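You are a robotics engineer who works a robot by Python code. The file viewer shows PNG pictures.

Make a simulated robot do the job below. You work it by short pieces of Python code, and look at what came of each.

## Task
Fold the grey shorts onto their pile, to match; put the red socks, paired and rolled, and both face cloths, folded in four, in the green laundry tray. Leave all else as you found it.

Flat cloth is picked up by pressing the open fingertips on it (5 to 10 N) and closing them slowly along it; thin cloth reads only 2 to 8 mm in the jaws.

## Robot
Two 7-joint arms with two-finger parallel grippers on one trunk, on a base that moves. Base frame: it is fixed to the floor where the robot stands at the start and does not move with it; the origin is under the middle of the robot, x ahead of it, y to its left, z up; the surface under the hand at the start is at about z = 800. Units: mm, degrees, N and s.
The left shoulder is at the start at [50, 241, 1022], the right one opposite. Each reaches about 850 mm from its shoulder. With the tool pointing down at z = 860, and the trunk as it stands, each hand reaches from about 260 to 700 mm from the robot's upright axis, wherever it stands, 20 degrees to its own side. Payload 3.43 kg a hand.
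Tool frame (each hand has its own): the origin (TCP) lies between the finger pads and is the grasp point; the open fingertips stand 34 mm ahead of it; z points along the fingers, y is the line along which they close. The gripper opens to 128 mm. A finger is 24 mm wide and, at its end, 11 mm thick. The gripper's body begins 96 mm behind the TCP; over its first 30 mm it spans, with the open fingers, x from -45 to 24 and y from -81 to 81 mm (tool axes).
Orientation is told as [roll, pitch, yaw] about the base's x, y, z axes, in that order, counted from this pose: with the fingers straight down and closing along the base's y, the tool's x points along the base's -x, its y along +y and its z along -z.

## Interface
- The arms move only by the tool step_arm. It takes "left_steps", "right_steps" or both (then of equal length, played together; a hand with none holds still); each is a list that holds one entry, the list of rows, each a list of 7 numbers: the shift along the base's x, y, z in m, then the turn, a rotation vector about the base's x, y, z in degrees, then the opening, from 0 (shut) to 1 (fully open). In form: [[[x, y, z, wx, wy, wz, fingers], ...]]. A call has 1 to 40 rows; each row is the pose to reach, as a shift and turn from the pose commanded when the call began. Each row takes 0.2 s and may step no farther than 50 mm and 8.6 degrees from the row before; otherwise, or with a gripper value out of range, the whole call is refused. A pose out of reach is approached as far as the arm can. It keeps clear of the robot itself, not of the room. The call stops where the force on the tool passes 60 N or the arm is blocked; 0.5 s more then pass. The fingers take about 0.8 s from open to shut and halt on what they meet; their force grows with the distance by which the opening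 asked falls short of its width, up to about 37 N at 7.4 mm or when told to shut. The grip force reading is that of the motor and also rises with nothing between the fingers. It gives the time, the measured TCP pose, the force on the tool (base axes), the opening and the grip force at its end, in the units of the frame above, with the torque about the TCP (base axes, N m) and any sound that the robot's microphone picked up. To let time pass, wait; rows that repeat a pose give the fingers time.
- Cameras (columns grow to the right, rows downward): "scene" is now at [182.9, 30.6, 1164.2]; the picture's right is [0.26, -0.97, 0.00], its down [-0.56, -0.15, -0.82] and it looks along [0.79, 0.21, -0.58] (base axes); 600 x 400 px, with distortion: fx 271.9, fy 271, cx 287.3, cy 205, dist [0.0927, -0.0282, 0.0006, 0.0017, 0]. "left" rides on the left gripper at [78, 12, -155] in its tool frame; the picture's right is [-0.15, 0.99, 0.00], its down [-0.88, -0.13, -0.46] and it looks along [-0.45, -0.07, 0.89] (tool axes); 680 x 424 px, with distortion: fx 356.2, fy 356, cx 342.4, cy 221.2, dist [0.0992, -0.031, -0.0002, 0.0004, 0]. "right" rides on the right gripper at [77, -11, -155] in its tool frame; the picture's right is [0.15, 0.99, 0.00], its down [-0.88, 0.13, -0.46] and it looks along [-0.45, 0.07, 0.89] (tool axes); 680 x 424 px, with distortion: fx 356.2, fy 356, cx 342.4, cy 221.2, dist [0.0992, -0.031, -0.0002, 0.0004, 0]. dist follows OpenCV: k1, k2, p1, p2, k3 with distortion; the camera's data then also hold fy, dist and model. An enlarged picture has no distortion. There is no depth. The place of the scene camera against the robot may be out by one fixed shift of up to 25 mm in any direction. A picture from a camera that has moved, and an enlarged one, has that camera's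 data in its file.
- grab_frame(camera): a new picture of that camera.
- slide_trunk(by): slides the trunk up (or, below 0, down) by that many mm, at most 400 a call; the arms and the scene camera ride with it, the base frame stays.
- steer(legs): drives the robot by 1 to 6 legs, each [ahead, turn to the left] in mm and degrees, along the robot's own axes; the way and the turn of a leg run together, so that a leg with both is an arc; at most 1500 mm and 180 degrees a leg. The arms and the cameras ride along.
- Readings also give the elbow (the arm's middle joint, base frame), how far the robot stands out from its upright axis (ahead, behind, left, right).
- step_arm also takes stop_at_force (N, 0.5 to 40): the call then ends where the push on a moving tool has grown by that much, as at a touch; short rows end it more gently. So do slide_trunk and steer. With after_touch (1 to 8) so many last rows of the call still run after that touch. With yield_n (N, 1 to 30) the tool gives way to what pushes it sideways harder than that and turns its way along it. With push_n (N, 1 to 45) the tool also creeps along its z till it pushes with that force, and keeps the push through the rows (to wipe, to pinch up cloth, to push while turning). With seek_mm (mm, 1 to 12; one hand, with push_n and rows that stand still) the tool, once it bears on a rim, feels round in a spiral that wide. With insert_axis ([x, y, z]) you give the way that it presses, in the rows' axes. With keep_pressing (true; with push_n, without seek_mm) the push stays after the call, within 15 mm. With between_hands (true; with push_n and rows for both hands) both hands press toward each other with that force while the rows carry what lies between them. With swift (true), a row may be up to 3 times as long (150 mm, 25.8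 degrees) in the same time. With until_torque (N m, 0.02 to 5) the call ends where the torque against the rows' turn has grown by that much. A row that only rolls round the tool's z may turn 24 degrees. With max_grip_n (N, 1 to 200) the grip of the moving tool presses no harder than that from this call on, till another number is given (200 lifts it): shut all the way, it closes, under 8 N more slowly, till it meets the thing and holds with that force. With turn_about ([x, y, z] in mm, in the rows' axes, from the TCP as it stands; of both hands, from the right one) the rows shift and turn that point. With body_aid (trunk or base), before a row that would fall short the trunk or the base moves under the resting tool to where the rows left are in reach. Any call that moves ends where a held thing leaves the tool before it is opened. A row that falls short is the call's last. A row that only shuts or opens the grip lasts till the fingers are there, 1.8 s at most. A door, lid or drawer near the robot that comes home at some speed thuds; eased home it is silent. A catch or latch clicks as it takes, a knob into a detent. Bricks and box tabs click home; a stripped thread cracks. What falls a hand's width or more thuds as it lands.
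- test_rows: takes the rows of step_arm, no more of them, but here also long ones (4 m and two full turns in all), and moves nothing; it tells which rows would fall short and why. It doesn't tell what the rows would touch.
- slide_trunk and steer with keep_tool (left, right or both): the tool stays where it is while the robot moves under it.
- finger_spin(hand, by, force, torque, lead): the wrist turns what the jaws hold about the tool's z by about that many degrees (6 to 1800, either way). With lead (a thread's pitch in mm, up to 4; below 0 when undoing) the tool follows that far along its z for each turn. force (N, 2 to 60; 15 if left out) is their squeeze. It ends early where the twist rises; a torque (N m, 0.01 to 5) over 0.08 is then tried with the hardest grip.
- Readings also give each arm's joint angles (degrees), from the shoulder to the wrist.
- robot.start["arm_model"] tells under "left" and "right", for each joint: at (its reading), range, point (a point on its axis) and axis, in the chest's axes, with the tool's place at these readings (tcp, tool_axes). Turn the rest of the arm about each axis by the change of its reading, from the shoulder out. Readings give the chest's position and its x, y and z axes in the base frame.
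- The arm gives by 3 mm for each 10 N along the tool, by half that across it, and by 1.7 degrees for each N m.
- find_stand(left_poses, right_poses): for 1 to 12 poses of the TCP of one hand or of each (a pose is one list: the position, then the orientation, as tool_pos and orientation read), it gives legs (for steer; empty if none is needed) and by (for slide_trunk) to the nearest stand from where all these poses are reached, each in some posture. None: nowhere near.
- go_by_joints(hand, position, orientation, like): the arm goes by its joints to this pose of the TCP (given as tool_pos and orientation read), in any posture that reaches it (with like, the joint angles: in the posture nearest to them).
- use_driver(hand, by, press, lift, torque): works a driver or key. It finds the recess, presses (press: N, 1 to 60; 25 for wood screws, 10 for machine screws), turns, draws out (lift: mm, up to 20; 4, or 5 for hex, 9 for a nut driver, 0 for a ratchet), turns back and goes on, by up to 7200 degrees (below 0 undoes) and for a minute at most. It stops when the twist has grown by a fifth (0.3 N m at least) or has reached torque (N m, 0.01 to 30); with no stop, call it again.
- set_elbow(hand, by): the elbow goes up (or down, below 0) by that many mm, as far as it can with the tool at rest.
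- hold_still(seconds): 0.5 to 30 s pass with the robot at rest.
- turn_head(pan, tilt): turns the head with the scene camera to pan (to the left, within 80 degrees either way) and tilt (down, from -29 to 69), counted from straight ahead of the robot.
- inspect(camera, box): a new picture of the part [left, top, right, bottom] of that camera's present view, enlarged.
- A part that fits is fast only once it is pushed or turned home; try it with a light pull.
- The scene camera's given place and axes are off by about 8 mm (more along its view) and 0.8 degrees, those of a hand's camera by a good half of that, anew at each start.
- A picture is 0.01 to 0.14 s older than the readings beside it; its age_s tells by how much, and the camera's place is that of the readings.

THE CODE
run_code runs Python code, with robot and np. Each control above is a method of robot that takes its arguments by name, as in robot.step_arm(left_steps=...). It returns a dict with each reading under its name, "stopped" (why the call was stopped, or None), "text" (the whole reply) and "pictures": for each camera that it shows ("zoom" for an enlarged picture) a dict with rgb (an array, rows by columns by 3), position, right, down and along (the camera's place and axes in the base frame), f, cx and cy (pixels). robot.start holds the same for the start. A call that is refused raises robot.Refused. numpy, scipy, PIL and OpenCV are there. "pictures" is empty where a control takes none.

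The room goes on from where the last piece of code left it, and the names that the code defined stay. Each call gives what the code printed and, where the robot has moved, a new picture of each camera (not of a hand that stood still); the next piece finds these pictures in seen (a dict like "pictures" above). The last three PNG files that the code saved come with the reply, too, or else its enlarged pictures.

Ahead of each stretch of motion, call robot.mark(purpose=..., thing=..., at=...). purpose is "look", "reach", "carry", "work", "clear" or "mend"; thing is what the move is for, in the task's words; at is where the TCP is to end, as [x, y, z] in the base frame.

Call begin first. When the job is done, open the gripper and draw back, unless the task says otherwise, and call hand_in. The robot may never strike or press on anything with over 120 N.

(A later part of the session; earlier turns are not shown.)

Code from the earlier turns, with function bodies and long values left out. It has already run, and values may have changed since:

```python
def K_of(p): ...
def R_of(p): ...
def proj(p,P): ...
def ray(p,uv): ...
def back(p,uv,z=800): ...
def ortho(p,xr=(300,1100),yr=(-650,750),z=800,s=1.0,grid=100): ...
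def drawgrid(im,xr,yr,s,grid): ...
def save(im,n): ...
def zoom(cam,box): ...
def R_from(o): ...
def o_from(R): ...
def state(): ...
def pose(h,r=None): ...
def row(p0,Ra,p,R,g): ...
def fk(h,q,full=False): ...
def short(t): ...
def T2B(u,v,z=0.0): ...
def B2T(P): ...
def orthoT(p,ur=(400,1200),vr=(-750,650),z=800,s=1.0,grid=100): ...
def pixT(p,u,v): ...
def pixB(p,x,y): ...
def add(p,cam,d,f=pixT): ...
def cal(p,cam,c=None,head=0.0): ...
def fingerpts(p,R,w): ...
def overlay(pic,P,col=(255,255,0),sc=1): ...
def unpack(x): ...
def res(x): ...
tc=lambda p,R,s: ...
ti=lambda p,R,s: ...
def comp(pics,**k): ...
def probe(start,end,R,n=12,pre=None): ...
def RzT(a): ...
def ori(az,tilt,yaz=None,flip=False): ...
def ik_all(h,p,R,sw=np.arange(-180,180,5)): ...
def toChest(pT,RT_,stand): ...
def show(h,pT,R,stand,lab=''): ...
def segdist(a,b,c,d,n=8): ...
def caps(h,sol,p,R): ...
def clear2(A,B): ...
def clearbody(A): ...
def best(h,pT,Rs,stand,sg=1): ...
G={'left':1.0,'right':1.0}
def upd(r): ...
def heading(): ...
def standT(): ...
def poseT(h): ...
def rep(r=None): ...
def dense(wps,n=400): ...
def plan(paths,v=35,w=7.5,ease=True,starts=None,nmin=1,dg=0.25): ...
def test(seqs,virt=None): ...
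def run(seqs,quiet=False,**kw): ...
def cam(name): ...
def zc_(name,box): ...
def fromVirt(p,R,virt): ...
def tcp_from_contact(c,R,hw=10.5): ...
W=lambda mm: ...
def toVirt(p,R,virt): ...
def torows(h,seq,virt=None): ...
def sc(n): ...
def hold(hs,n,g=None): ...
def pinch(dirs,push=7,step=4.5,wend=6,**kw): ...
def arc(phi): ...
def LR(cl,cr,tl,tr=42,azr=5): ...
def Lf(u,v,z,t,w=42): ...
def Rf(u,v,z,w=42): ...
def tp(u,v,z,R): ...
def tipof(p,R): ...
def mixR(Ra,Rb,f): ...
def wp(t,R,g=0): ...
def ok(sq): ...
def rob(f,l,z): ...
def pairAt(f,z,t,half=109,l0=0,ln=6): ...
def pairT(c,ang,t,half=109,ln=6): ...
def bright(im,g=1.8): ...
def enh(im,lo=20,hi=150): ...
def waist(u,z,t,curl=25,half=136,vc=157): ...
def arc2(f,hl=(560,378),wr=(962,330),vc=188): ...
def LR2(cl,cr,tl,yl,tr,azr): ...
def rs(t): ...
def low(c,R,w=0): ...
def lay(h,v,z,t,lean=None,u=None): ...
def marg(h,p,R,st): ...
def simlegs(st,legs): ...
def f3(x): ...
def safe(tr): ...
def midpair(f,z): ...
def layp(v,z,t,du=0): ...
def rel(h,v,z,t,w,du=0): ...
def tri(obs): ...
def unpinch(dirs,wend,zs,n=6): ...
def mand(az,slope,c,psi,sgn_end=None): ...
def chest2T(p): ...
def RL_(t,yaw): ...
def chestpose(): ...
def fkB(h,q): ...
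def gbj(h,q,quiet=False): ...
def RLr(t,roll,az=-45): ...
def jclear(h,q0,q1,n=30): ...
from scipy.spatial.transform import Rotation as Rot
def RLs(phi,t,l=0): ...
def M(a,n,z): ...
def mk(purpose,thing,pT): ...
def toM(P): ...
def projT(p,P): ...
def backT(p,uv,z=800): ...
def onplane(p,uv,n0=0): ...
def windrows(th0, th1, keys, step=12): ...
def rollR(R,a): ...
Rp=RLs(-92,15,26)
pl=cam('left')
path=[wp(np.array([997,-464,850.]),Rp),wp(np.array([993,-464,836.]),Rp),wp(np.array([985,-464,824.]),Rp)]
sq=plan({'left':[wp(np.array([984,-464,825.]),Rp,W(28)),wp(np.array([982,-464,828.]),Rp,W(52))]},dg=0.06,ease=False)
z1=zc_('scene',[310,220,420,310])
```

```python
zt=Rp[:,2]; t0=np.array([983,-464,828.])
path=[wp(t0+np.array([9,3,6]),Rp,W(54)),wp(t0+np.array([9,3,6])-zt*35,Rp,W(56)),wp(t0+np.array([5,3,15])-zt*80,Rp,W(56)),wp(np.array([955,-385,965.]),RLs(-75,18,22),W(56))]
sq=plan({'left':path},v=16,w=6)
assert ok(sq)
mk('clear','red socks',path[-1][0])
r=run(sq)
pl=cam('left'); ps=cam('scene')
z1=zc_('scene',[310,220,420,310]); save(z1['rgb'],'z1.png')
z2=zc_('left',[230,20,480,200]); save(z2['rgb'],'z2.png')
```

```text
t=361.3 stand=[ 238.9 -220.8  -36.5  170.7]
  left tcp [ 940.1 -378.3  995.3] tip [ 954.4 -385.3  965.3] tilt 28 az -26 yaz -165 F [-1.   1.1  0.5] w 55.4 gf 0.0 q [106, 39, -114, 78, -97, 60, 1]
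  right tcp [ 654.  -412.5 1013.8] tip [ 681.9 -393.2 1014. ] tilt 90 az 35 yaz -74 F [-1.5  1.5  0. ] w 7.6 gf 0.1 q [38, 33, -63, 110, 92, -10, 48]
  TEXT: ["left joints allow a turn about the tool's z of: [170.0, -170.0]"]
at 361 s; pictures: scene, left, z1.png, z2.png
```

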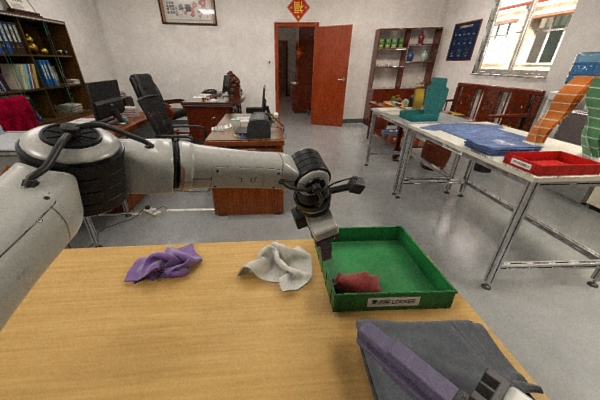

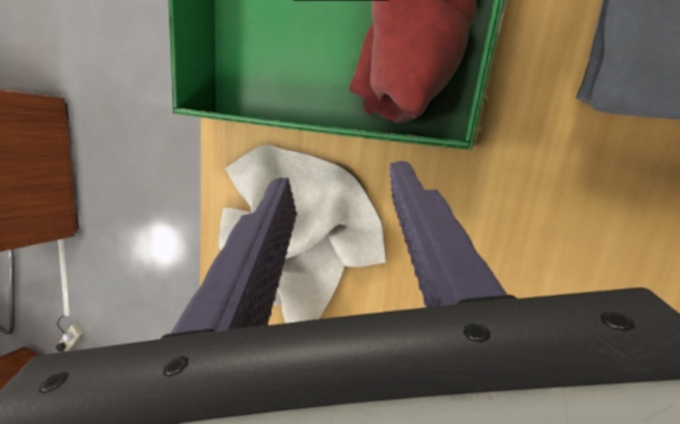

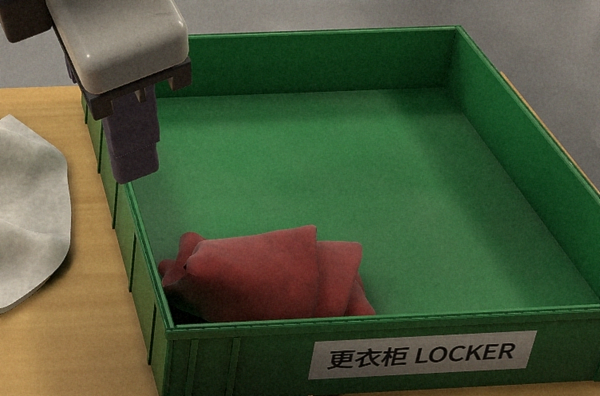

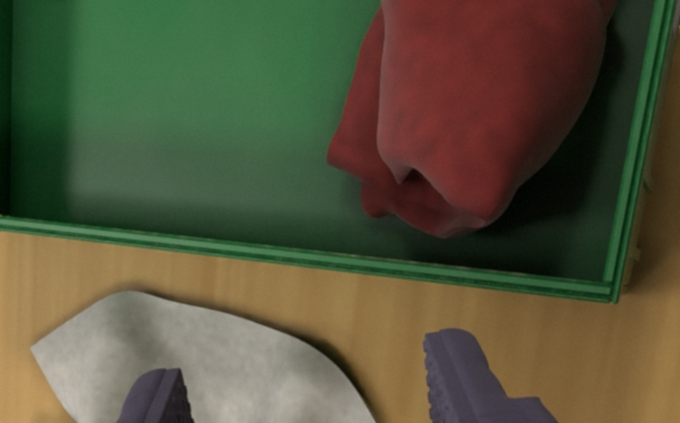

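```python
z1=zc_('scene',[230,232,330,298]); save(z1['rgb'],'z1.png')
z2=zc_('left',[170,135,470,325]); save(z2['rgb'],'z2.png')
z3=zc_('scene',[115,232,215,298]); save(enh(z3['rgb'],10,200),'z3.png')
```

```text
at 361 s; pictures: z1.png, z2.png, z3.png
```

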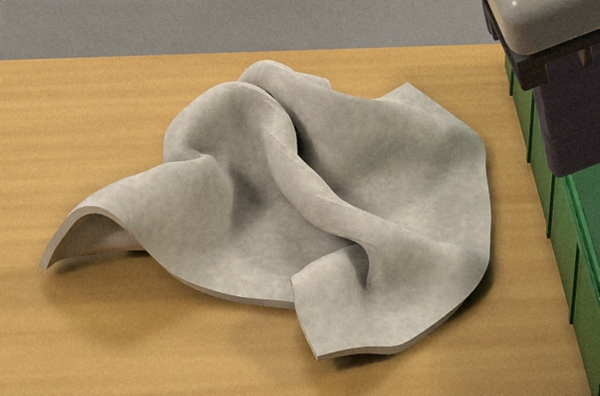

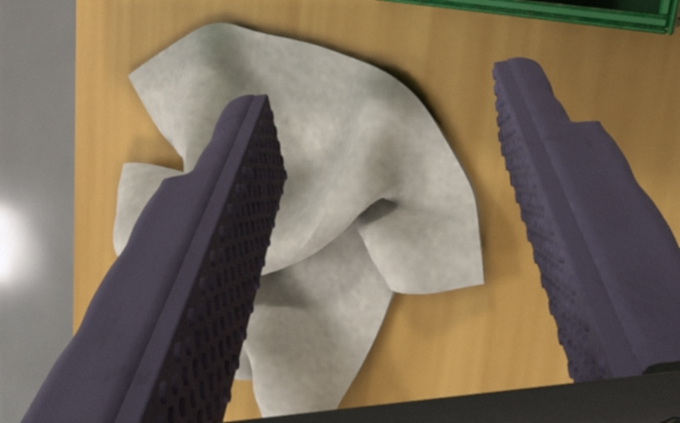

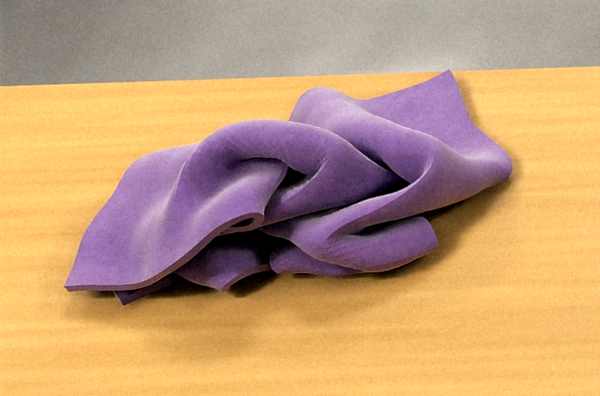

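```python
pts={'A':((317,358),(483,284)),'B':((408,82),(129,75)),'C':((329,80),(122,163)),'fold':((293,278),(393,292))}
WP={}
for k,(a,b) in pts.items():
    P,e=tri([(z1,a),(z2,b)]); WP[k]=np.array(P); print(k,P,e)
print('D',backT(z1,(42,267),803),backT(z1,(42,267),815))
edge=[(483,284),(481,240),(470,185),(447,135),(415,92),(380,68),(330,48),(270,33),(222,23),(175,42),(129,75)]
for zz in (805,815,825):
    E=np.array([backT(z2,uv,zz) for uv in edge]); print(zz,np.linalg.norm(np.diff(E,axis=0),axis=1).sum())
print(np.round(E))
for k,uv in {'p1':(66,288),'p2':(123,304),'p3':(448,70),'p4':(438,247),'p5':(222,291),'p6':(262,215)}.items(): print(k,np.round(backT(z3,uv,805)),np.round(backT(z3,uv,825)))
```

```text
A [ 962.7 -292.3  815.7] [3.5, 3.5]
B [1172.7 -356.1  813.1] [3.1, 3.1]
C [1166.9 -310.4  822.1] [4.1, 4.1]
fold [1000.  -283.2  830. ] [3.8, 3.8]
D [1041.2186752  -163.41570358  803.        ] [1027.82353181 -165.65296553  815.        ]
805 281.01759399033466
815 272.86722906884046
825 264.716864147346
[[ 962. -293.  825.]
 [ 966. -313.  825.]
 [ 974. -336.  825.]
 [ 988. -356.  825.]
 [1005. -372.  825.]
 [1023. -380.  825.]
 [1049. -385.  825.]
 [1081. -388.  825.]
 [1109. -389.  825.]
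 [1136. -377.  825.]
 [1165. -356.  825.]]
p1 [1047.  150.  805.] [1024.  135.  825.]
p2 [1034.  118.  805.] [1012.  104.  825.]
p3 [1218.    9.  805.] [ 1.19e+03 -1.00e+00  8.25e+02]
p4 [1065.  -23.  805.] [1042.  -31.  825.]
p5 [1040.   74.  805.] [1017.   61.  825.]
p6 [1095.   73.  805.] [1071.   61.  825.]
at 361 s; pictures: none, as the robot has not moved
```

```python
def SW(az,T,sg=1,roll=0):
    a=np.radians(az);t=np.radians(T)
    z=np.array([np.cos(a)*np.sin(t),np.sin(a)*np.sin(t),-np.cos(t)])
    y=sg*np.array([np.cos(a)*np.cos(t),np.sin(a)*np.cos(t),np.sin(t)])
    R=np.column_stack([np.cross(y,z),y,z])
    return R@Rot.from_euler('z',roll,degrees=True).as_matrix()
def HG(T,inw,sg=1,az=0):
    # cloth plane normal stays in the az-plane; tool leans T forward and turns by inw about its closing axis (toward +v if inw>0)
    R=SW(az,T,sg); return Rot.from_rotvec(np.radians(inw)*sg*R[:,1]).as_matrix()@R
print(HG(0,45,1)[:,2],HG(0,45,-1)[:,2])
for tr in (170,100):
  st=(239,-221,-12,tr); print('trunk',tr)
  for sg in (1,-1):
    print(' sg',sg)
    for h,tip,R in [('left',(1055,-200,820),SW(-12,50,sg)),('left',(790,-60,1115),HG(15,-5,sg)),('left',(800,-60,825),SW(-5,50,sg)),
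                    ('right',(983,-305,820),SW(-8,50,sg)),('right',(790,-300,1115),HG(15,50,sg)),('right',(800,-300,825),SW(55,50,sg))]:
        p=wp(np.array(tip,float),R); show(h,p[0],p[1],st,h[0]+str(tip))
```

```text
[ 0.          0.70710678 -0.70710678] [ 0.          0.70710678 -0.70710678]
trunk 170
 sg 1
l(1055, -200, 820) left sw -30 120 best 90 [  70.   18.  -92.   47. -143.   34.  150.] m 21 elb [ 333.  319. -101.]
l(1055, -200, 820) left sw -30 140 best 90 [ 70.  18. -92.  47.  37. -34. -30.] m 41 elb [ 333.  319. -101.]
l(790, -60, 1115) left sw 70 130 best 100 [ 131.   52. -111.   99.  -74.   86.  145.] m 27 elb [209. 475. 129.]
l(790, -60, 1115) left sw 70 130 best 100 [ 131.   52. -111.   99.  106.  -86.  -35.] m 29 elb [209. 475. 129.]
l(800, -60, 825) left sw -20 120 best 0 [ -7.  -0.   2. 123.  -4. -67. -85.] m 21 elb [  33.  241. -310.]
r(983, -305, 820) right sw 70 130 best 80 [  68.  -19.  -91.   22. -151.   41.  -23.] m 4 elb [ 316. -122. -107.]
r(983, -305, 820) right sw 30 130 best 80 [ 68. -19. -91.  22.  29. -41. 157.] m 4 elb [ 316. -122. -107.]
r(790, -300, 1115) right sw 0 140 best 90 [ 99.  28. -89.  72. -45.  63. -71.] m 51 elb [ 329. -369.   46.]
r(790, -300, 1115) right sw 0 110 best 70 [ 87.  25. -66.  72. 116. -72. 116.] m 43 elb [ 338. -358.   -9.]
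r(800, -300, 825) right sw -20 140 best 80 [  62.   30.  -84.   83.  -94.   31. -115.] m 53 elb [ 297. -378. -129.]
r(800, -300, 825) right sw -20 140 best 80 [ 62.  30. -84.  83.  86. -31.  65.] m 53 elb [ 297. -378. -129.]
 sg -1
l(1055, -200, 820) left sw -30 140 best 110 [  78.   16. -113.   47. -135.   29.  -18.] m 29 elb [345. 311. -68.]
l(1055, -200, 820) left sw -30 120 best 60 [ 59.  15. -61.  47.  23. -40. 133.] m 38 elb [ 314.  307. -150.]
l(790, -60, 1115) left sw 70 130 best 100 [ 131.   52. -111.   99.  -74.   86.  -35.] m 29 elb [209. 475. 129.]
l(790, -60, 1115) left sw 70 130 best 100 [ 131.   52. -111.   99.  106.  -86.  145.] m 27 elb [209. 475. 129.]
l(800, -60, 825) left sw -20 120 best 0 [ -7.  -0.   2. 123.  -4. -67.  95.] m 21 elb [  33.  241. -310.]
r(983, -305, 820) right sw 70 130 best 80 [  68.  -19.  -91.   22. -151.   41.  157.] m 4 elb [ 316. -122. -107.]
r(983, -305, 820) right sw 30 130 best 80 [ 68. -19. -91.  22.  29. -41. -23.] m 4 elb [ 316. -122. -107.]
r(790, -300, 1115) right sw 0 140 best 90 [ 99.  28. -89.  72. -45.  63. 109.] m 51 elb [ 329. -369.   46.]
r(790, -300, 1115) right sw 0 110 best 70 [ 87.  25. -66.  72. 116. -72. -64.] m 43 elb [ 338. -358.   -9.]
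r(800, -300, 825) right sw -20 140 best 80 [ 62.  30. -84.  83. -94.  31.  65.] m 53 elb [ 297. -378. -129.]
r(800, -300, 825) right sw -20 140 best 80 [  62.   30.  -84.   83.   86.  -31. -115.] m 53 elb [ 297. -378. -129.]
trunk 100
 sg 1
l(1055, -200, 820) left sw -30 130 best 90 [  77.   23.  -91.   57. -138.   42.  148.] m 24 elb [336. 343. -66.]
l(1055, -200, 820) left sw -30 140 best 90 [ 77.  23. -91.  57.  42. -42. -32.] m 46 elb [336. 343. -66.]
l(790, -60, 1115) left sw 70 130 best 110 [ 146.   44. -123.   90.  -61.   87.  138.] m 24 elb [190. 446. 187.]
l(790, -60, 1115) left sw 70 130 best 110 [ 146.   44. -123.   90.  119.  -87.  -42.] m 24 elb [190. 446. 187.]
l(800, -60, 825) left sw 110 120 best 110 [ 100.   59. -130.  131. -164.   67. -164.] m 0 elb [222. 500.  17.]
l(800, -60, 825) left sw -20 140 best -10 [  1.  -9.   6. 131.  -7. -81. -95.] m 13 elb [  77.  195. -306.]
r(983, -305, 820) right sw 60 140 best 80 [  74.  -11.  -88.   40. -149.   53.  -23.] m 12 elb [ 339. -161.  -80.]
r(983, -305, 820) right sw 20 130 best 80 [ 74. -11. -88.  40.  31. -53. 157.] m 12 elb [ 339. -161.  -80.]
r(790, -300, 1115) right sw 0 140 best 100 [112.  25. -98.  66. -32.  66. -74.] m 48 elb [ 319. -354.  107.]
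r(790, -300, 1115) right sw 0 110 best 70 [ 95.  23. -66.  66. 119. -78. 118.] m 37 elb [ 341. -344.   33.]
r(800, -300, 825) right sw -20 140 best 80 [  68.   32.  -82.   90.  -95.   37. -107.] m 54 elb [ 304. -390.  -97.]
r(800, -300, 825) right sw -20 140 best 80 [ 68.  32. -82.  90.  85. -37.  73.] m 54 elb [ 304. -390.  -97.]
 sg -1
l(1055, -200, 820) left sw -30 140 best 110 [  87.   21. -113.   57. -129.   35.  -22.] m 34 elb [345. 335. -23.]
l(1055, -200, 820) left sw -30 130 best 60 [ 63.  19. -60.  57.  27. -50. 131.] m 41 elb [ 319.  327. -128.]
l(790, -60, 1115) left sw 70 130 best 110 [ 146.   44. -123.   90.  -61.   87.  -42.] m 24 elb [190. 446. 187.]
l(790, -60, 1115) left sw 70 130 best 110 [ 146.   44. -123.   90.  119.  -87.  138.] m 24 elb [190. 446. 187.]
l(800, -60, 825) left sw 100 120 best 110 [ 100.   59. -130.  131. -164.   67.   16.] m 0 elb [222. 500.  17.]
l(800, -60, 825) left sw -20 140 best -10 [  1.  -9.   6. 131.  -7. -81.  85.] m 13 elb [  77.  195. -306.]
r(983, -305, 820) right sw 60 130 best 80 [  74.  -11.  -88.   40. -149.   53.  157.] m 12 elb [ 339. -161.  -80.]
r(983, -305, 820) right sw 20 140 best 80 [ 74. -11. -88.  40.  31. -53. -23.] m 12 elb [ 339. -161.  -80.]
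r(790, -300, 1115) right sw 0 140 best 100 [112.  25. -98.  66. -32.  66. 106.] m 48 elb [ 319. -354.  107.]
r(790, -300, 1115) right sw 0 110 best 70 [ 95.  23. -66.  66. 119. -78. -62.] m 37 elb [ 341. -344.   33.]
r(800, -300, 825) right sw -20 140 best 80 [ 68.  32. -82.  90. -95.  37.  73.] m 54 elb [ 304. -390.  -97.]
r(800, -300, 825) right sw -20 140 best 80 [  68.   32.  -82.   90.   85.  -37. -107.] m 54 elb [ 304. -390.  -97.]
at 361 s; pictures: none, as the robot has not moved
```

```python
RA=SW(-35,48,-1)
A=WP['A']
hov=A-55*RA[:,2]+np.array([0,0,8])
path=[wp(np.array([935,-320,930.]),mixR(poseT('left')[1],RA,0.55),W(48)),wp(hov,RA,W(44))]
sq=plan({'left':path},v=25,w=7)
assert ok(sq)
mk('reach','white face cloth',wp(A,RA)[0])
r=run(sq)
pl=cam('left'); ps=cam('scene')
print(projT(pl,A))
```

```text
t=363.6 stand=[ 238.9 -220.8  -36.5  169.4]
  left tcp [ 908.1 -254.3  883.6] tip [ 928.8 -268.8  860.8] tilt 48 az -35 yaz 145 F [-2.1  1.5  1.1] w 46.1 gf 0.0 q [90, 70, -119, 109, -156, 38, -9]
  right tcp [ 654.  -412.5 1013.9] tip [ 681.9 -393.2 1014.1] tilt 90 az 35 yaz -74 F [-1.6  1.6  0.8] w 7.6 gf 0.0 q [38, 33, -63, 110, 92, -10, 49]
  TEXT: ["left joints allow a turn about the tool's z of: [180.0, -200.0]"]
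[352.02566754 154.39927891]
at 364 s; pictures: scene, left
```

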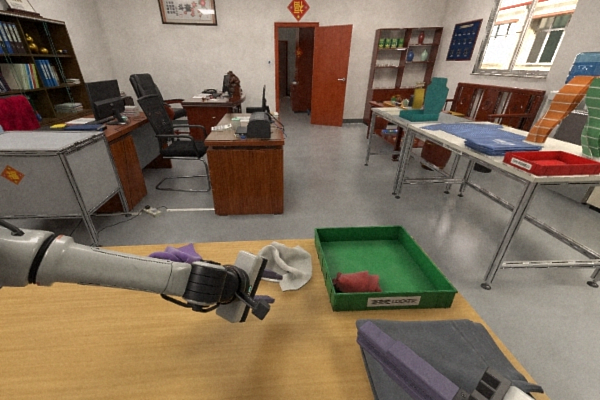

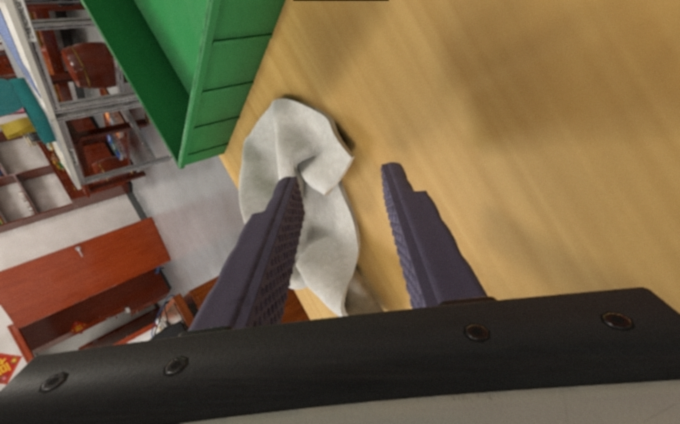

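```python
z4=zc_('left',[270,90,410,220]); save(z4['rgb'],'z4.png')
pr=cam('right'); print(projT(pr,A), projT(z4,A))
uv=projT(pr,A); z5=zc_('right',[int(uv[0]-50),int(uv[1]-55),int(uv[0]+50),int(uv[1]+55)]); save(z5['rgb'],'z5.png'); print(projT(z5,A))
```

```text
[184.40947548 144.16440711] [379.40832698 207.71198752]
[338.69312316 212.07832024]
at 364 s; pictures: z4.png, z5.png
```

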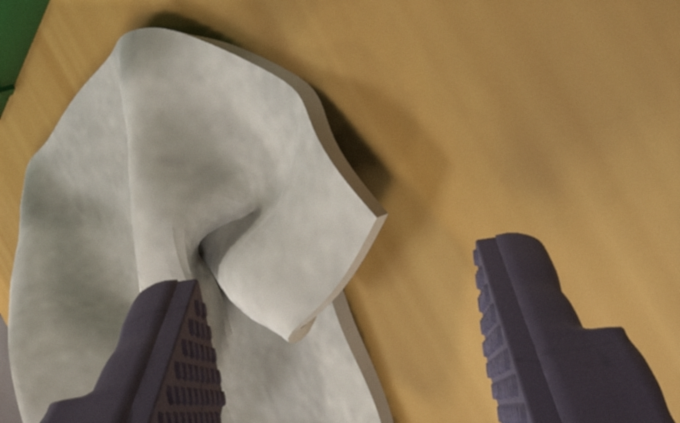

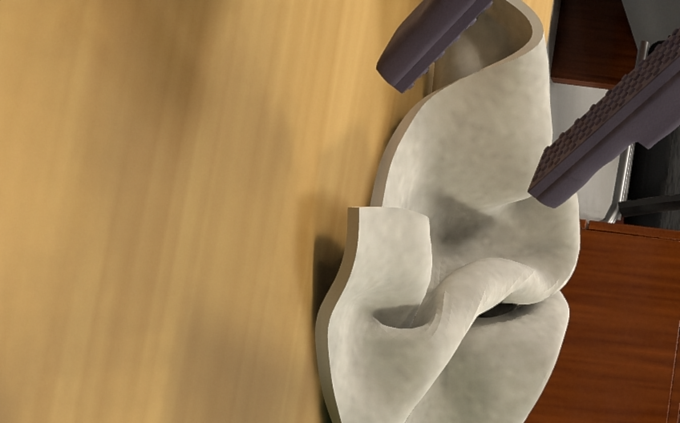

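```python
print('top',tri([(z4,(378,216)),(z5,(359,207)),(z2,(483,284))]))
print('bottom',tri([(z4,(388,213)),(z5,(349,208))]))
print('fold',tri([(z4,(290,340)),(z5,(429,216)),(z2,(393,292))]))
print('edge',tri([(z4,(321,100)),(z5,(317,335))]))
pL,RL=poseT('left'); tipL=pL+34*RL[:,2]
for s,x in [(1,12),(1,-12)]:
    P=tipL+RL[:,1]*23*s+RL[:,0]*x; print(np.round(P),projT(z4,P),projT(z5,P))
```

```text
top (array([ 962.5, -290.3,  820.4]), [2.3, 1.9, 1.2])
bottom (array([ 959. , -290.4,  819. ]), [1.5, 1.5])
fold (array([1001. , -279.4,  831.4]), [2.6, 2.4, 1.4])
edge (array([ 982.9, -328.8,  803. ]), [4.6, 4.6])
[ 909. -270.  844.] [477.75779247 230.06862388] [381.71072218  96.33683996]
[ 923. -250.  844.] [490.60972001 360.36854509] [404.20932577  55.8245791 ]
at 364 s; pictures: none, as the robot has not moved
```

```python
def lowtip(E,R,w):
    # E: inner edge of the lower fingertip; returns the centre between the tips
    y=R[:,1]*(1 if R[2,1]<0 else -1)
    return np.array(E,float)-y*w/2
RA=SW(-32,48,-1)
path=[wp(lowtip((938,-275,822),RA,36),RA,W(36)),wp(lowtip((953,-284,812),RA,32),RA,W(32)),wp(lowtip((981,-300,812),RA,32),RA,W(32))]
sq=plan({'left':path},v=11,w=6,dg=0.1)
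sq['left']+=[wp(lowtip((981,-300,812.5),RA,w),RA,W(w)) for w in (26,20,14)]+[wp(lowtip((981,-300,813),RA,6),RA,0.0)]
assert ok(sq)
r=run(sq)
z5=zc_('right',[130,85,240,200]); save(z5['rgb'],'z5.png')
```

```text
t=366.7 stand=[ 238.9 -220.8  -36.5  169.4]
  left tcp [ 962.  -287.6  838. ] tip [ 983.4 -301.1  815.3] tilt 48 az -32 yaz 148 F [-0.6 -0.2  0.1] w 4.9 gf 10.0 q [82, 57, -116, 90, -157, 32, -4]
  right tcp [ 654.  -412.5 1013.9] tip [ 681.9 -393.2 1014.1] tilt 90 az 35 yaz -74 F [-1.6  1.6  1. ] w 7.6 gf 0.1 q [38, 33, -63, 110, 92, -10, 49]
  TEXT: ["left joints allow a turn about the tool's z of: [190.0, -260.0]"]
at 367 s; pictures: scene, left, z5.png
```

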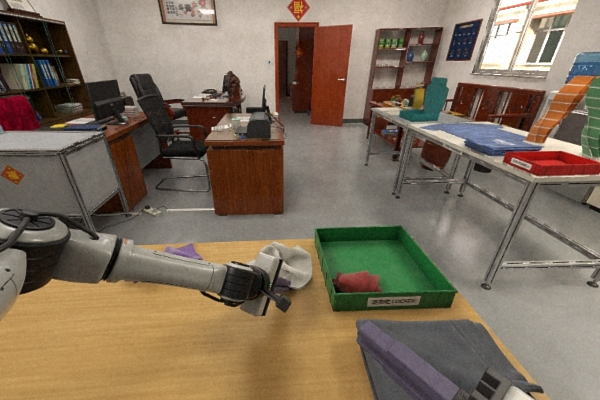

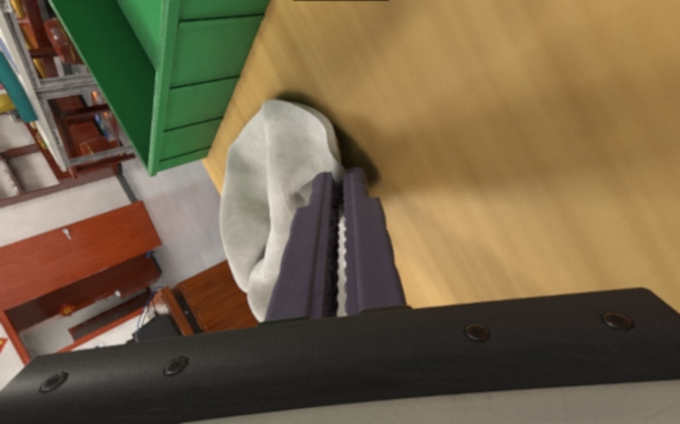

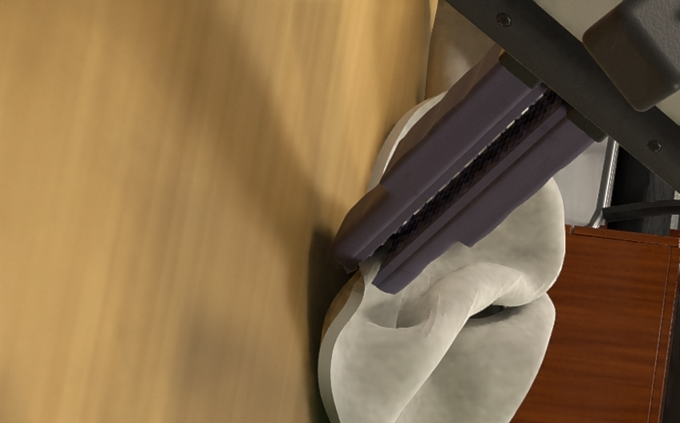

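```python
def HZ(az,T,up=1):
    # closing axis horizontal; camera on top if up=1
    return RLs(az,T) if up==1 else RLs(az,T)@Rot.from_euler('z',180,degrees=True).as_matrix()
V0=(standT()[0],standT()[1],0,170)
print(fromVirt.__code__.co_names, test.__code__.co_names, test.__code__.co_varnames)
pR,RR=poseT('right')
pv,Rv=toVirt(pR,RR,V0); print('toVirt',pv); print('fromVirt',fromVirt(pR,RR,V0)[0])
```

```text
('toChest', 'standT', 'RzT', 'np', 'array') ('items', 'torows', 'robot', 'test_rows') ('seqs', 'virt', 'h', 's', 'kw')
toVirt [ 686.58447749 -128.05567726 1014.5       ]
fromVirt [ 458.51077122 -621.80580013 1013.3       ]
at 367 s; pictures: none, as the robot has not moved
```

```python
def A3(*a): return np.array(a,float)
pR,RR=poseT('right'); sR=toVirt(pR,RR,V0)
for up,sg in ((1,None),(-1,None)):
    R1=HZ(60,80,up); sg=1 if R1[0,1]>0 else -1
    pathR=[wp(A3(750,-290,1000),R1,W(50)),wp(A3(790,-200,980),R1,0),wp(A3(790,-300,1100),HG(15,25,sg),0),wp(A3(930,-300,940),HG(35,25,sg),0),wp(A3(800,-300,825),SW(25,50,sg),0)]
    sq=plan({'right':pathR},starts={'right':(sR[0],sR[1],G['right'])},v=45,w=8.4,ease=False)
    print(up,sg,len(sq['right']),test(sq,V0))
    for p in pathR: show('right',p[0],p[1],V0)
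```

```text
1 1 30 every row is in reach
 right sw -30 110 best 10 [   9.   10.    4.  115. -105.   72.  -49.] m 29 elb [ 119. -297. -298.]
 right sw -30 150 best 10 [  9.  10.   4. 115.  75. -72. 131.] m 29 elb [ 119. -297. -298.]
 right sw -20 120 best 30 [  21.   21.  -25.  105. -106.   44.  -41.] m 39 elb [ 170. -346. -267.]
 right sw -20 130 best 90 [ 68.  47. -93. 105. -99.  -4. -11.] m 39 elb [ 261. -453.  -86.]
 right sw 40 140 best 100 [ 115.   37. -100.   89.  -65.   67.  -43.] m 47 elb [ 286. -413.  107.]
 right sw 40 140 best 100 [ 115.   37. -100.   89.  115.  -67.  137.] m 35 elb [ 286. -413.  107.]
 right sw 0 140 best 90 [ 84.  32. -91.  76. -99.  44. -51.] m 55 elb [ 323. -388.  -27.]
 right sw -30 140 best 60 [ 65.  27. -57.  76.  62. -61. 121.] m 50 elb [ 312. -366. -112.]
 right sw 40 70 best 60 [  35.   38.  -61.  110. -163.   54.  -47.] m 1 elb [ 206. -416. -203.]
 right sw -20 130 best 20 [ 11.  14. -25. 110.  14. -63.  96.] m 34 elb [ 127. -307. -294.]
-1 -1 30 every row is in reach
 right sw -30 150 best 10 [   9.   10.    4.  115. -105.   72.  131.] m 29 elb [ 119. -297. -298.]
 right sw -30 110 best 10 [  9.  10.   4. 115.  75. -72. -49.] m 29 elb [ 119. -297. -298.]
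 right sw -20 130 best 90 [ 68.  47. -93. 105.  81.   4. -11.] m 39 elb [ 261. -453.  -86.]
 right sw -20 120 best 30 [ 21.  21. -25. 105.  74. -44. -41.] m 39 elb [ 170. -346. -267.]
 right sw 40 140 best 100 [ 115.   37. -100.   89.  -65.   67.  137.] m 35 elb [ 286. -413.  107.]
 right sw 40 140 best 100 [ 115.   37. -100.   89.  115.  -67.  -43.] m 47 elb [ 286. -413.  107.]
 right sw 0 140 best 70 [  71.   30.  -68.   76. -112.   56.  124.] m 48 elb [ 316. -378.  -85.]
 right sw -30 140 best 90 [ 84.  32. -91.  76.  81. -44. -51.] m 55 elb [ 323. -388.  -27.]
 right sw 40 70 best 60 [  35.   38.  -61.  110. -163.   54.  133.] m 1 elb [ 206. -416. -203.]
 right sw -20 130 best 20 [ 11.  14. -25. 110.  14. -63. -84.] m 34 elb [ 127. -307. -294.]
at 367 s; pictures: scene
```

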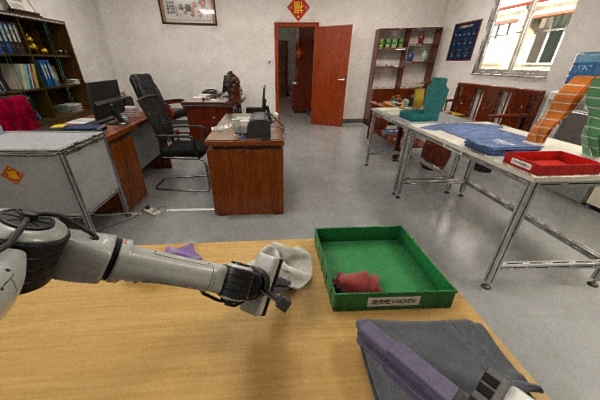

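```python
R1=HZ(58,82,-1)
pv,Rv=fromVirt(*wp(A3(735,-330,1005),R1)[:2],V0)
pathL=[wp(A3(975,-285,880),SW(-32,47,-1)),wp(A3(950,-235,1020),SW(-31,44,-1)),wp(A3(890,-165,1170),SW(-30,40,-1)),wp(A3(850,-120,1235),SW(-30,38,-1))]
sq=plan({'left':pathL,'right':[(pv,Rv,W(56))]},v=28,w=7)
assert ok(sq)
mk('work','white face cloth',pathL[-1][0])
r=run(sq)
```

```text
t=371.2 stand=[ 238.9 -220.8  -36.5  170.9]
  left tcp [ 831.4 -109.4 1261.7] tip [ 849.5 -119.9 1234.9] tilt 38 az -30 yaz 150 F [-1.8  0.9 -0.6] w 4.9 gf 10.6 q [146, 83, -97, 110, -87, 101, -58]
  right tcp [ 541.8 -616.3 1009.8] tip [ 573.2 -604.1 1004.9] tilt 82 az 21 yaz 111 F [-0.7  1.9  0.2] w 54.6 gf 0.1 q [9, 57, -22, 118, 112, -26, -57]
  TEXT: ["left joints allow a turn about the tool's z of: [110.0, -230.0]", "right joints allow a turn about the tool's z of: [270.0, -120.0]"]
at 371 s; pictures: scene, right, left
```

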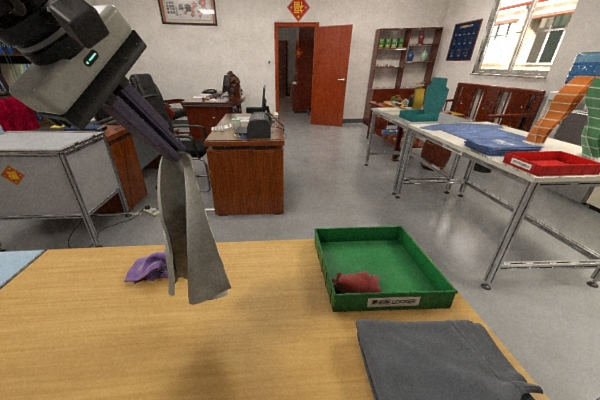

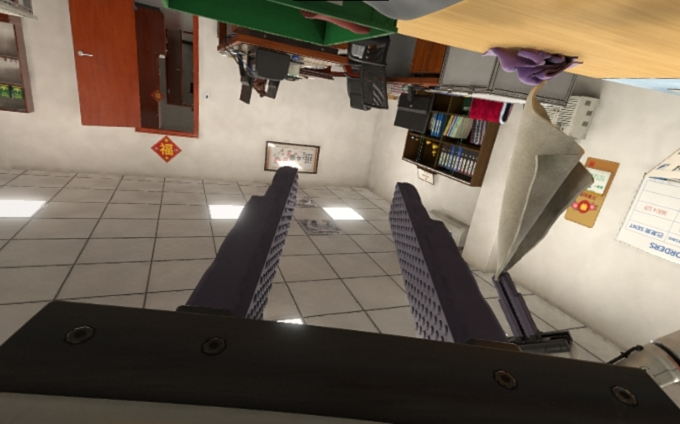

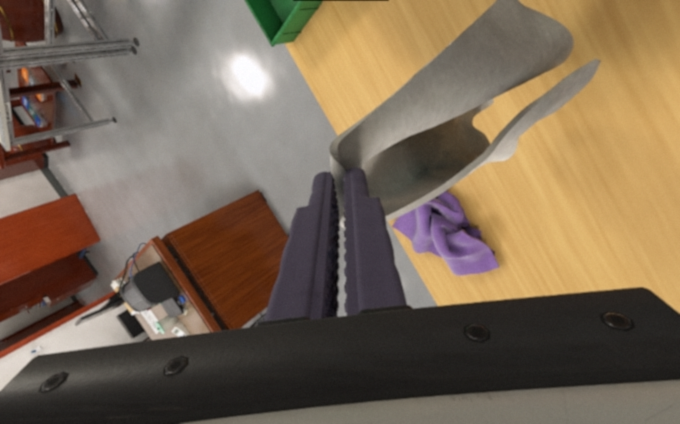

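```python
tr=simlegs(standT(),[[0,36.5]]); print(safe(tr))
mk('work','white face cloth',poseT('left')[0])
r=upd(robot.steer(legs=[[0,36.5]],keep_tool='left')); rep(r)
r=upd(robot.turn_head(pan=5,tilt=32))
ps=cam('scene'); pr=cam('right'); pl=cam('left')
```

```text
edge margin 45.0 leg dist 584.0 u range 239.0 239.0
True
t=377.7 stand=[ 238.  -222.3    0.6  169.4]
  left tcp [ 831.2 -106.  1261.7] tip [ 849.5 -116.3 1234.9] tilt 38 az -29 yaz 150 F [-0.1 -0.8  0. ] w 4.9 gf 10.2 q [125, 32, -96, 80, -76, 72, -70]
  right tcp [ 717.3 -356.  1009.3] tip [ 735.1 -327.4 1004.4] tilt 82 az 58 yaz 148 F [-2.6  0.4  0.1] w 54.6 gf 0.2 q [9, 57, -23, 118, 113, -26, -57]
at 379 s; pictures: scene, right, left
```

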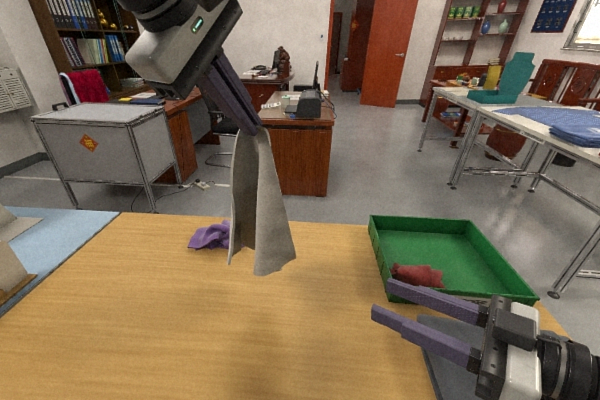

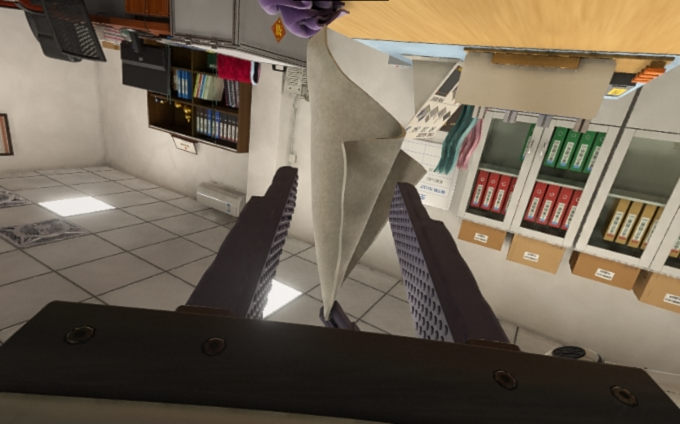

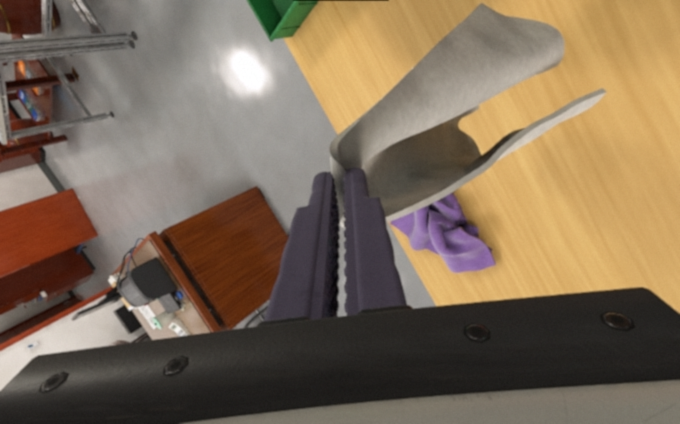

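```python
z1=zc_('scene',[195,120,335,290]); z2=zc_('right',[280,20,460,240]); z3=zc_('left',[320,0,620,230])
for z,n in ((z1,'z1'),(z2,'z2'),(z3,'z3')): save(enh(z['rgb'],20,200),n+'.png')
```

```text
at 379 s; pictures: z1.png, z2.png, z3.png
```

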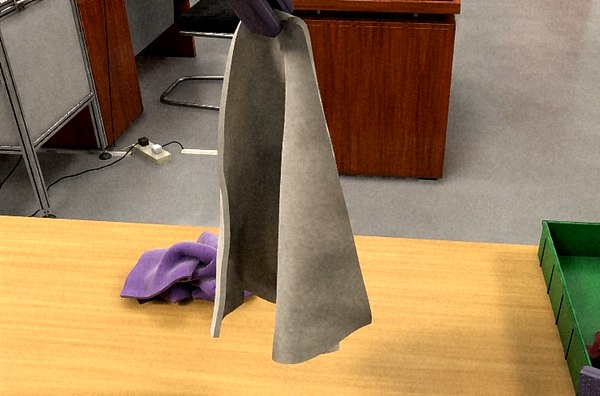

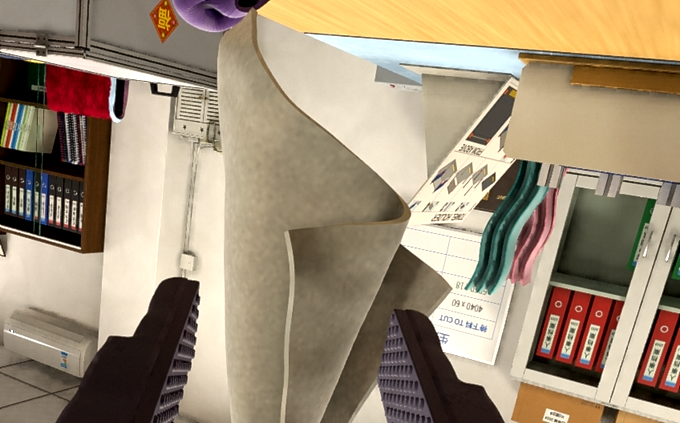

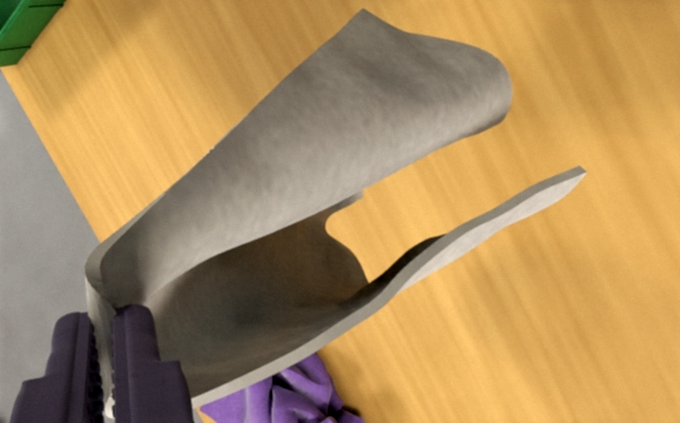

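```python
pL,RL=poseT('left'); tipL=pL+34*RL[:,2]
for k,o in {'B':[(z1,(371,321)),(z2,(288,232)),(z3,(362,10))],'D':[(z1,(215,337)),(z2,(451,284)),(z3,(583,170))],'fold':[(z1,(278,362)),(z2,(409,215)),(z3,(511,88))],
            'C':[(z1,(338,350)),(z2,(254,10))],'mid':[(z1,(345,337)),(z2,(325,225)),(z3,(402,33))]}.items():
    P,e=tri(o); WP[k]=np.array(P); print(k,P,e,np.round(np.linalg.norm(P-tipL)))
```

```text
B [ 820.8 -188.3  997.1] [1.2, 2.5, 3.7] 250.0
D [ 765.9  -74.2 1021.4] [0.9, 2.9, 3.6] 233.0
fold [ 784.2 -118.   982.1] [2.7, 1.7, 4.0] 261.0
C [ 882.6 -151.4  893.1] [4.1, 4.1] 345.0
mid [ 810.3 -168.4  990.8] [3.6, 2.3, 5.0] 253.0
at 379 s; pictures: none, as the robot has not moved
```

```python
tL=A3(830,-100,1235); Rl=SW(-54,38,-1)
dz=RzT(-25)
Bp=tL+dz@(WP['B']-tipL); Mp=tL+dz@(WP['mid']-tipL); print(Bp,Mp)
R1=HZ(86,88,-1)
pre=Bp-45*R1[:,2]+A3(0,0,12)
sq=plan({'left':[wp(tL,Rl)],'right':[wp(pre,R1,W(56))]},v=16,w=4)
assert ok(sq)
mk('reach','white face cloth',wp(Bp,R1)[0])
r=run(sq)
upd(robot.hold_still(seconds=0.8))
z1=zc_('scene',[230,170,370,310]); z2=zc_('right',[250,60,450,280]); z3=zc_('left',[380,0,620,160])
for z,n in ((z1,'z1'),(z2,'z2'),(z3,'z3')): save(enh(z['rgb'],20,200),n+'.png'); print(projT(z,Bp))
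```

```text
[ 773.55968935 -153.5301048   997.25575   ] [ 772.45356099 -131.05708809  990.95575   ]
t=381.8 stand=[ 238.  -222.3    0.6  169.1]
  left tcp [ 817.7  -83.  1262. ] tip [ 829.9 -100.  1235.2] tilt 38 az -54 yaz 126 F [-0.4  0.5  0.6] w 4.9 gf 10.5 q [118, 36, -87, 72, -64, 78, -103]
  right tcp [ 768.  -232.  1011.9] tip [ 770.2 -198.1 1010.8] tilt 88 az 86 yaz 176 F [-2.4  0.4  0.3] w 54.6 gf 0.2 q [38, 26, -34, 81, 122, -61, -76]
  TEXT: ["left joints allow a turn about the tool's z of: [70.0, -300.0]", "right joints allow a turn about the tool's z of: [270.0, -100.0]"]
[229.88958102 295.24039163]
[331.10845936 168.50554337]
[303.66315571  18.60105034]
at 383 s; pictures: scene, right, left, z1.png, z2.png, z3.png
```

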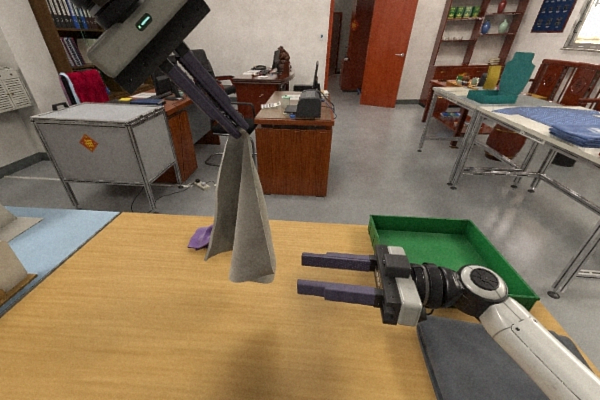

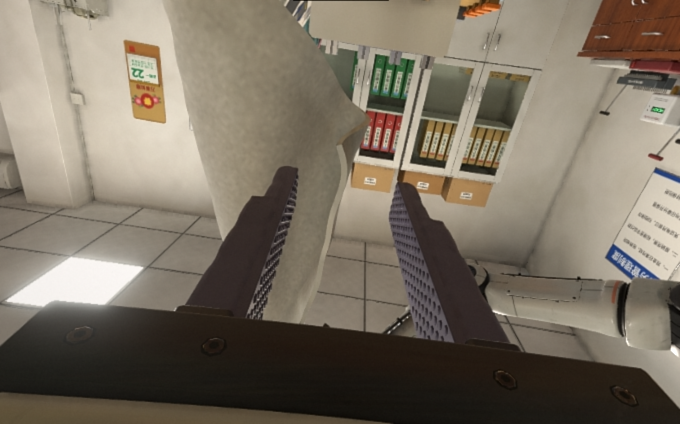

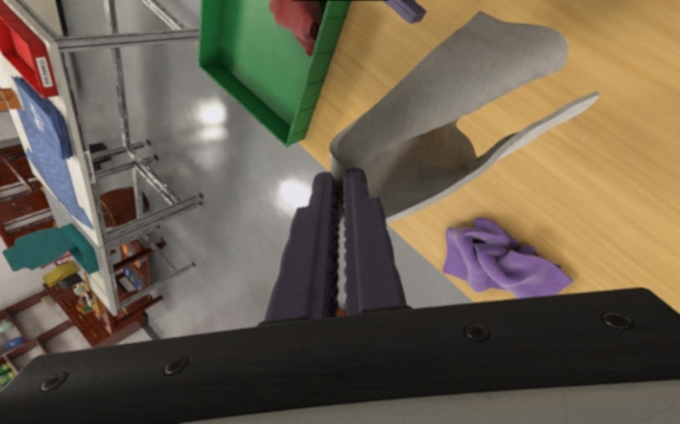

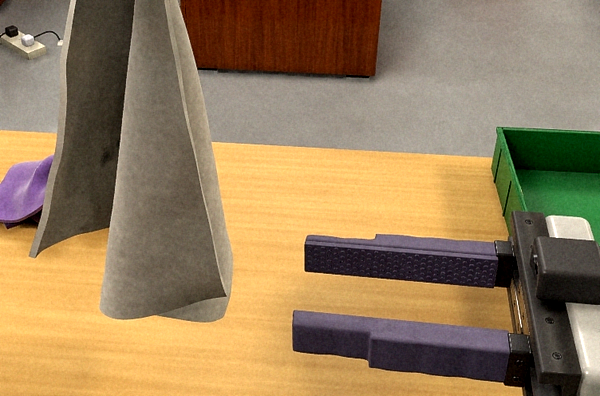

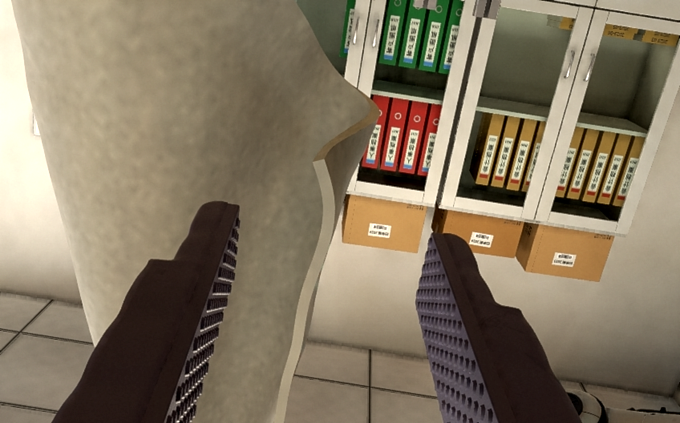

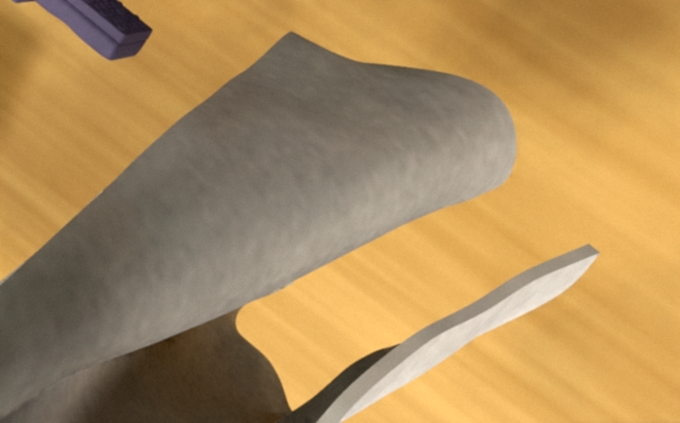

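```python
B,e=tri([(z1,(226,296)),(z2,(319,161)),(z3,(291,33))]); print(B,e)
tB=np.array(B)+25*R1[:,2]+A3(0,0,11)
sq=plan({'right':[wp(tB,R1,W(34))]},v=14,w=4,dg=0.1)
sq['right']+=[wp(tB,R1,W(w)) for w in (22,12)]+[wp(tB,R1,0.0)]*2
assert ok(sq)
r=run(sq)
z1=zc_('scene',[220,210,330,310]); save(enh(z1['rgb'],20,200),'z1.png')
```

```text
[ 777.8 -152.9  995.1] [3.2, 0.4, 2.8]
t=390.5 stand=[ 238.  -222.3    0.6  169.1]
  left tcp [ 817.8  -83.1 1261.9] tip [ 830.  -100.  1235.1] tilt 38 az -54 yaz 126 F [-0.6  0.5  0.3] w 4.9 gf 10.0 q [118, 36, -87, 72, -64, 78, -103]
  right tcp [ 776.6 -161.6 1007.1] tip [ 779.1 -127.7 1005.9] tilt 88 az 86 yaz 176 F [-2.9  0.2  2.3] w 4.1 gf 5.7 q [40, 18, -38, 77, 116, -55, -75]
  TEXT: ["right joints allow a turn about the tool's z of: [270.0, -100.0]"]
at 391 s; pictures: scene, right, z1.png
```

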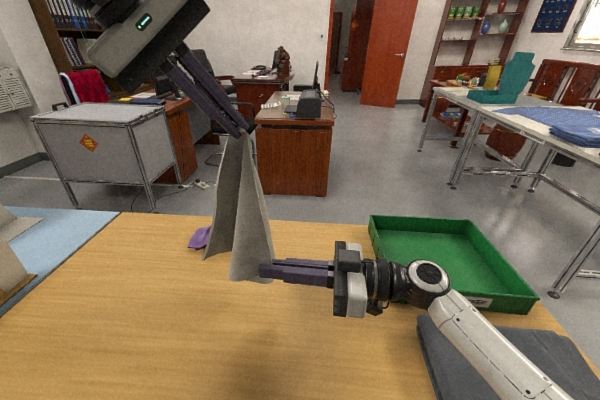

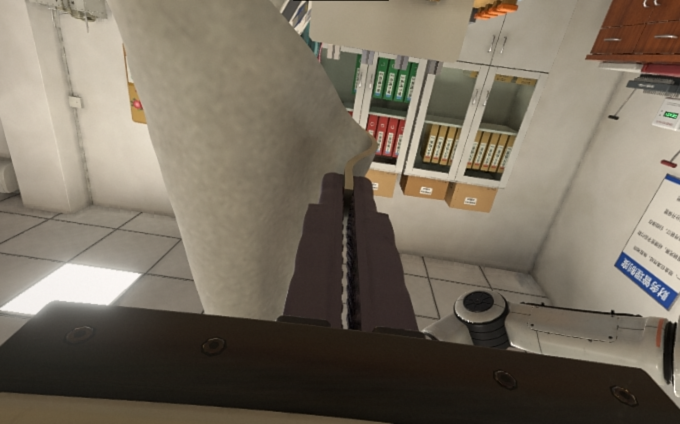

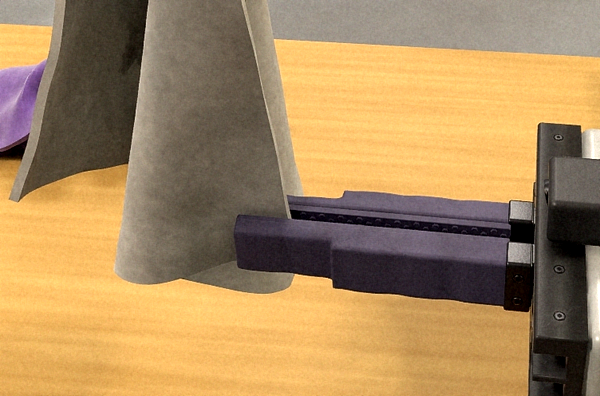

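```python
def tipT(h): p,R=poseT(h); return p+34*R[:,2]
def slerpv(a,b,f):
    la,lb=np.linalg.norm(a),np.linalg.norm(b); a=a/la;b=b/lb; om=np.arccos(np.clip(a@b,-1,1))
    return (np.sin((1-f)*om)*a+np.sin(f*om)*b)/np.sin(om)*((1-f)*la+f*lb)
def spread(L1,RL1,R1_,RR1,n=14,sag=8):
    L0=tipT('left');R0=tipT('right');RL0=poseT('left')[1];RR0=poseT('right')[1]
    s={'left':[],'right':[]}
    for i in range(1,n+1):
        x=i/n; f=0.5*(x+ (1-np.cos(np.pi*x))/2)
        l=L0+(L1-L0)*f; d=slerpv(R0-L0,R1_-L1,f); d*=1-sag*np.sin(np.pi*f)/np.linalg.norm(d)
        s['left'].append(wp(l,mixR(RL0,RL1,f))); s['right'].append(wp(l+d,mixR(RR0,RR1,f)))
    return s
sq=spread(A3(835,-55,1100),HG(20,-35,-1),A3(835,-289,1087),HG(20,17,-1),n=16)
assert ok(sq)
mk('work','white face cloth',sq['right'][-1][0])
r=run(sq)
```

```text
t=394.2 stand=[ 238.  -222.3    0.6  167.6]
  left tcp [ 825.3  -35.8 1126.3] tip [ 834.8  -55.2 1100.1] tilt 40 az -64 yaz 180 F [ 0.4 -0.1  0.7] w 4.8 gf 9.9 q [106, 48, -94, 80, -59, 67, -68]
  right tcp [ 824.8 -299.8 1117.4] tip [ 835.9 -289.9 1086.8] tilt 26 az 42 yaz -180 F [-1.  -1.  -1.4] w 3.9 gf 5.4 q [90, 26, -64, 82, 80, -91, -39]
  TEXT: ["left joints allow a turn about the tool's z of: [110.0, -260.0]", "right joints allow a turn about the tool's z of: [220.0, -130.0]"]
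at 394 s; pictures: scene, right, left
```

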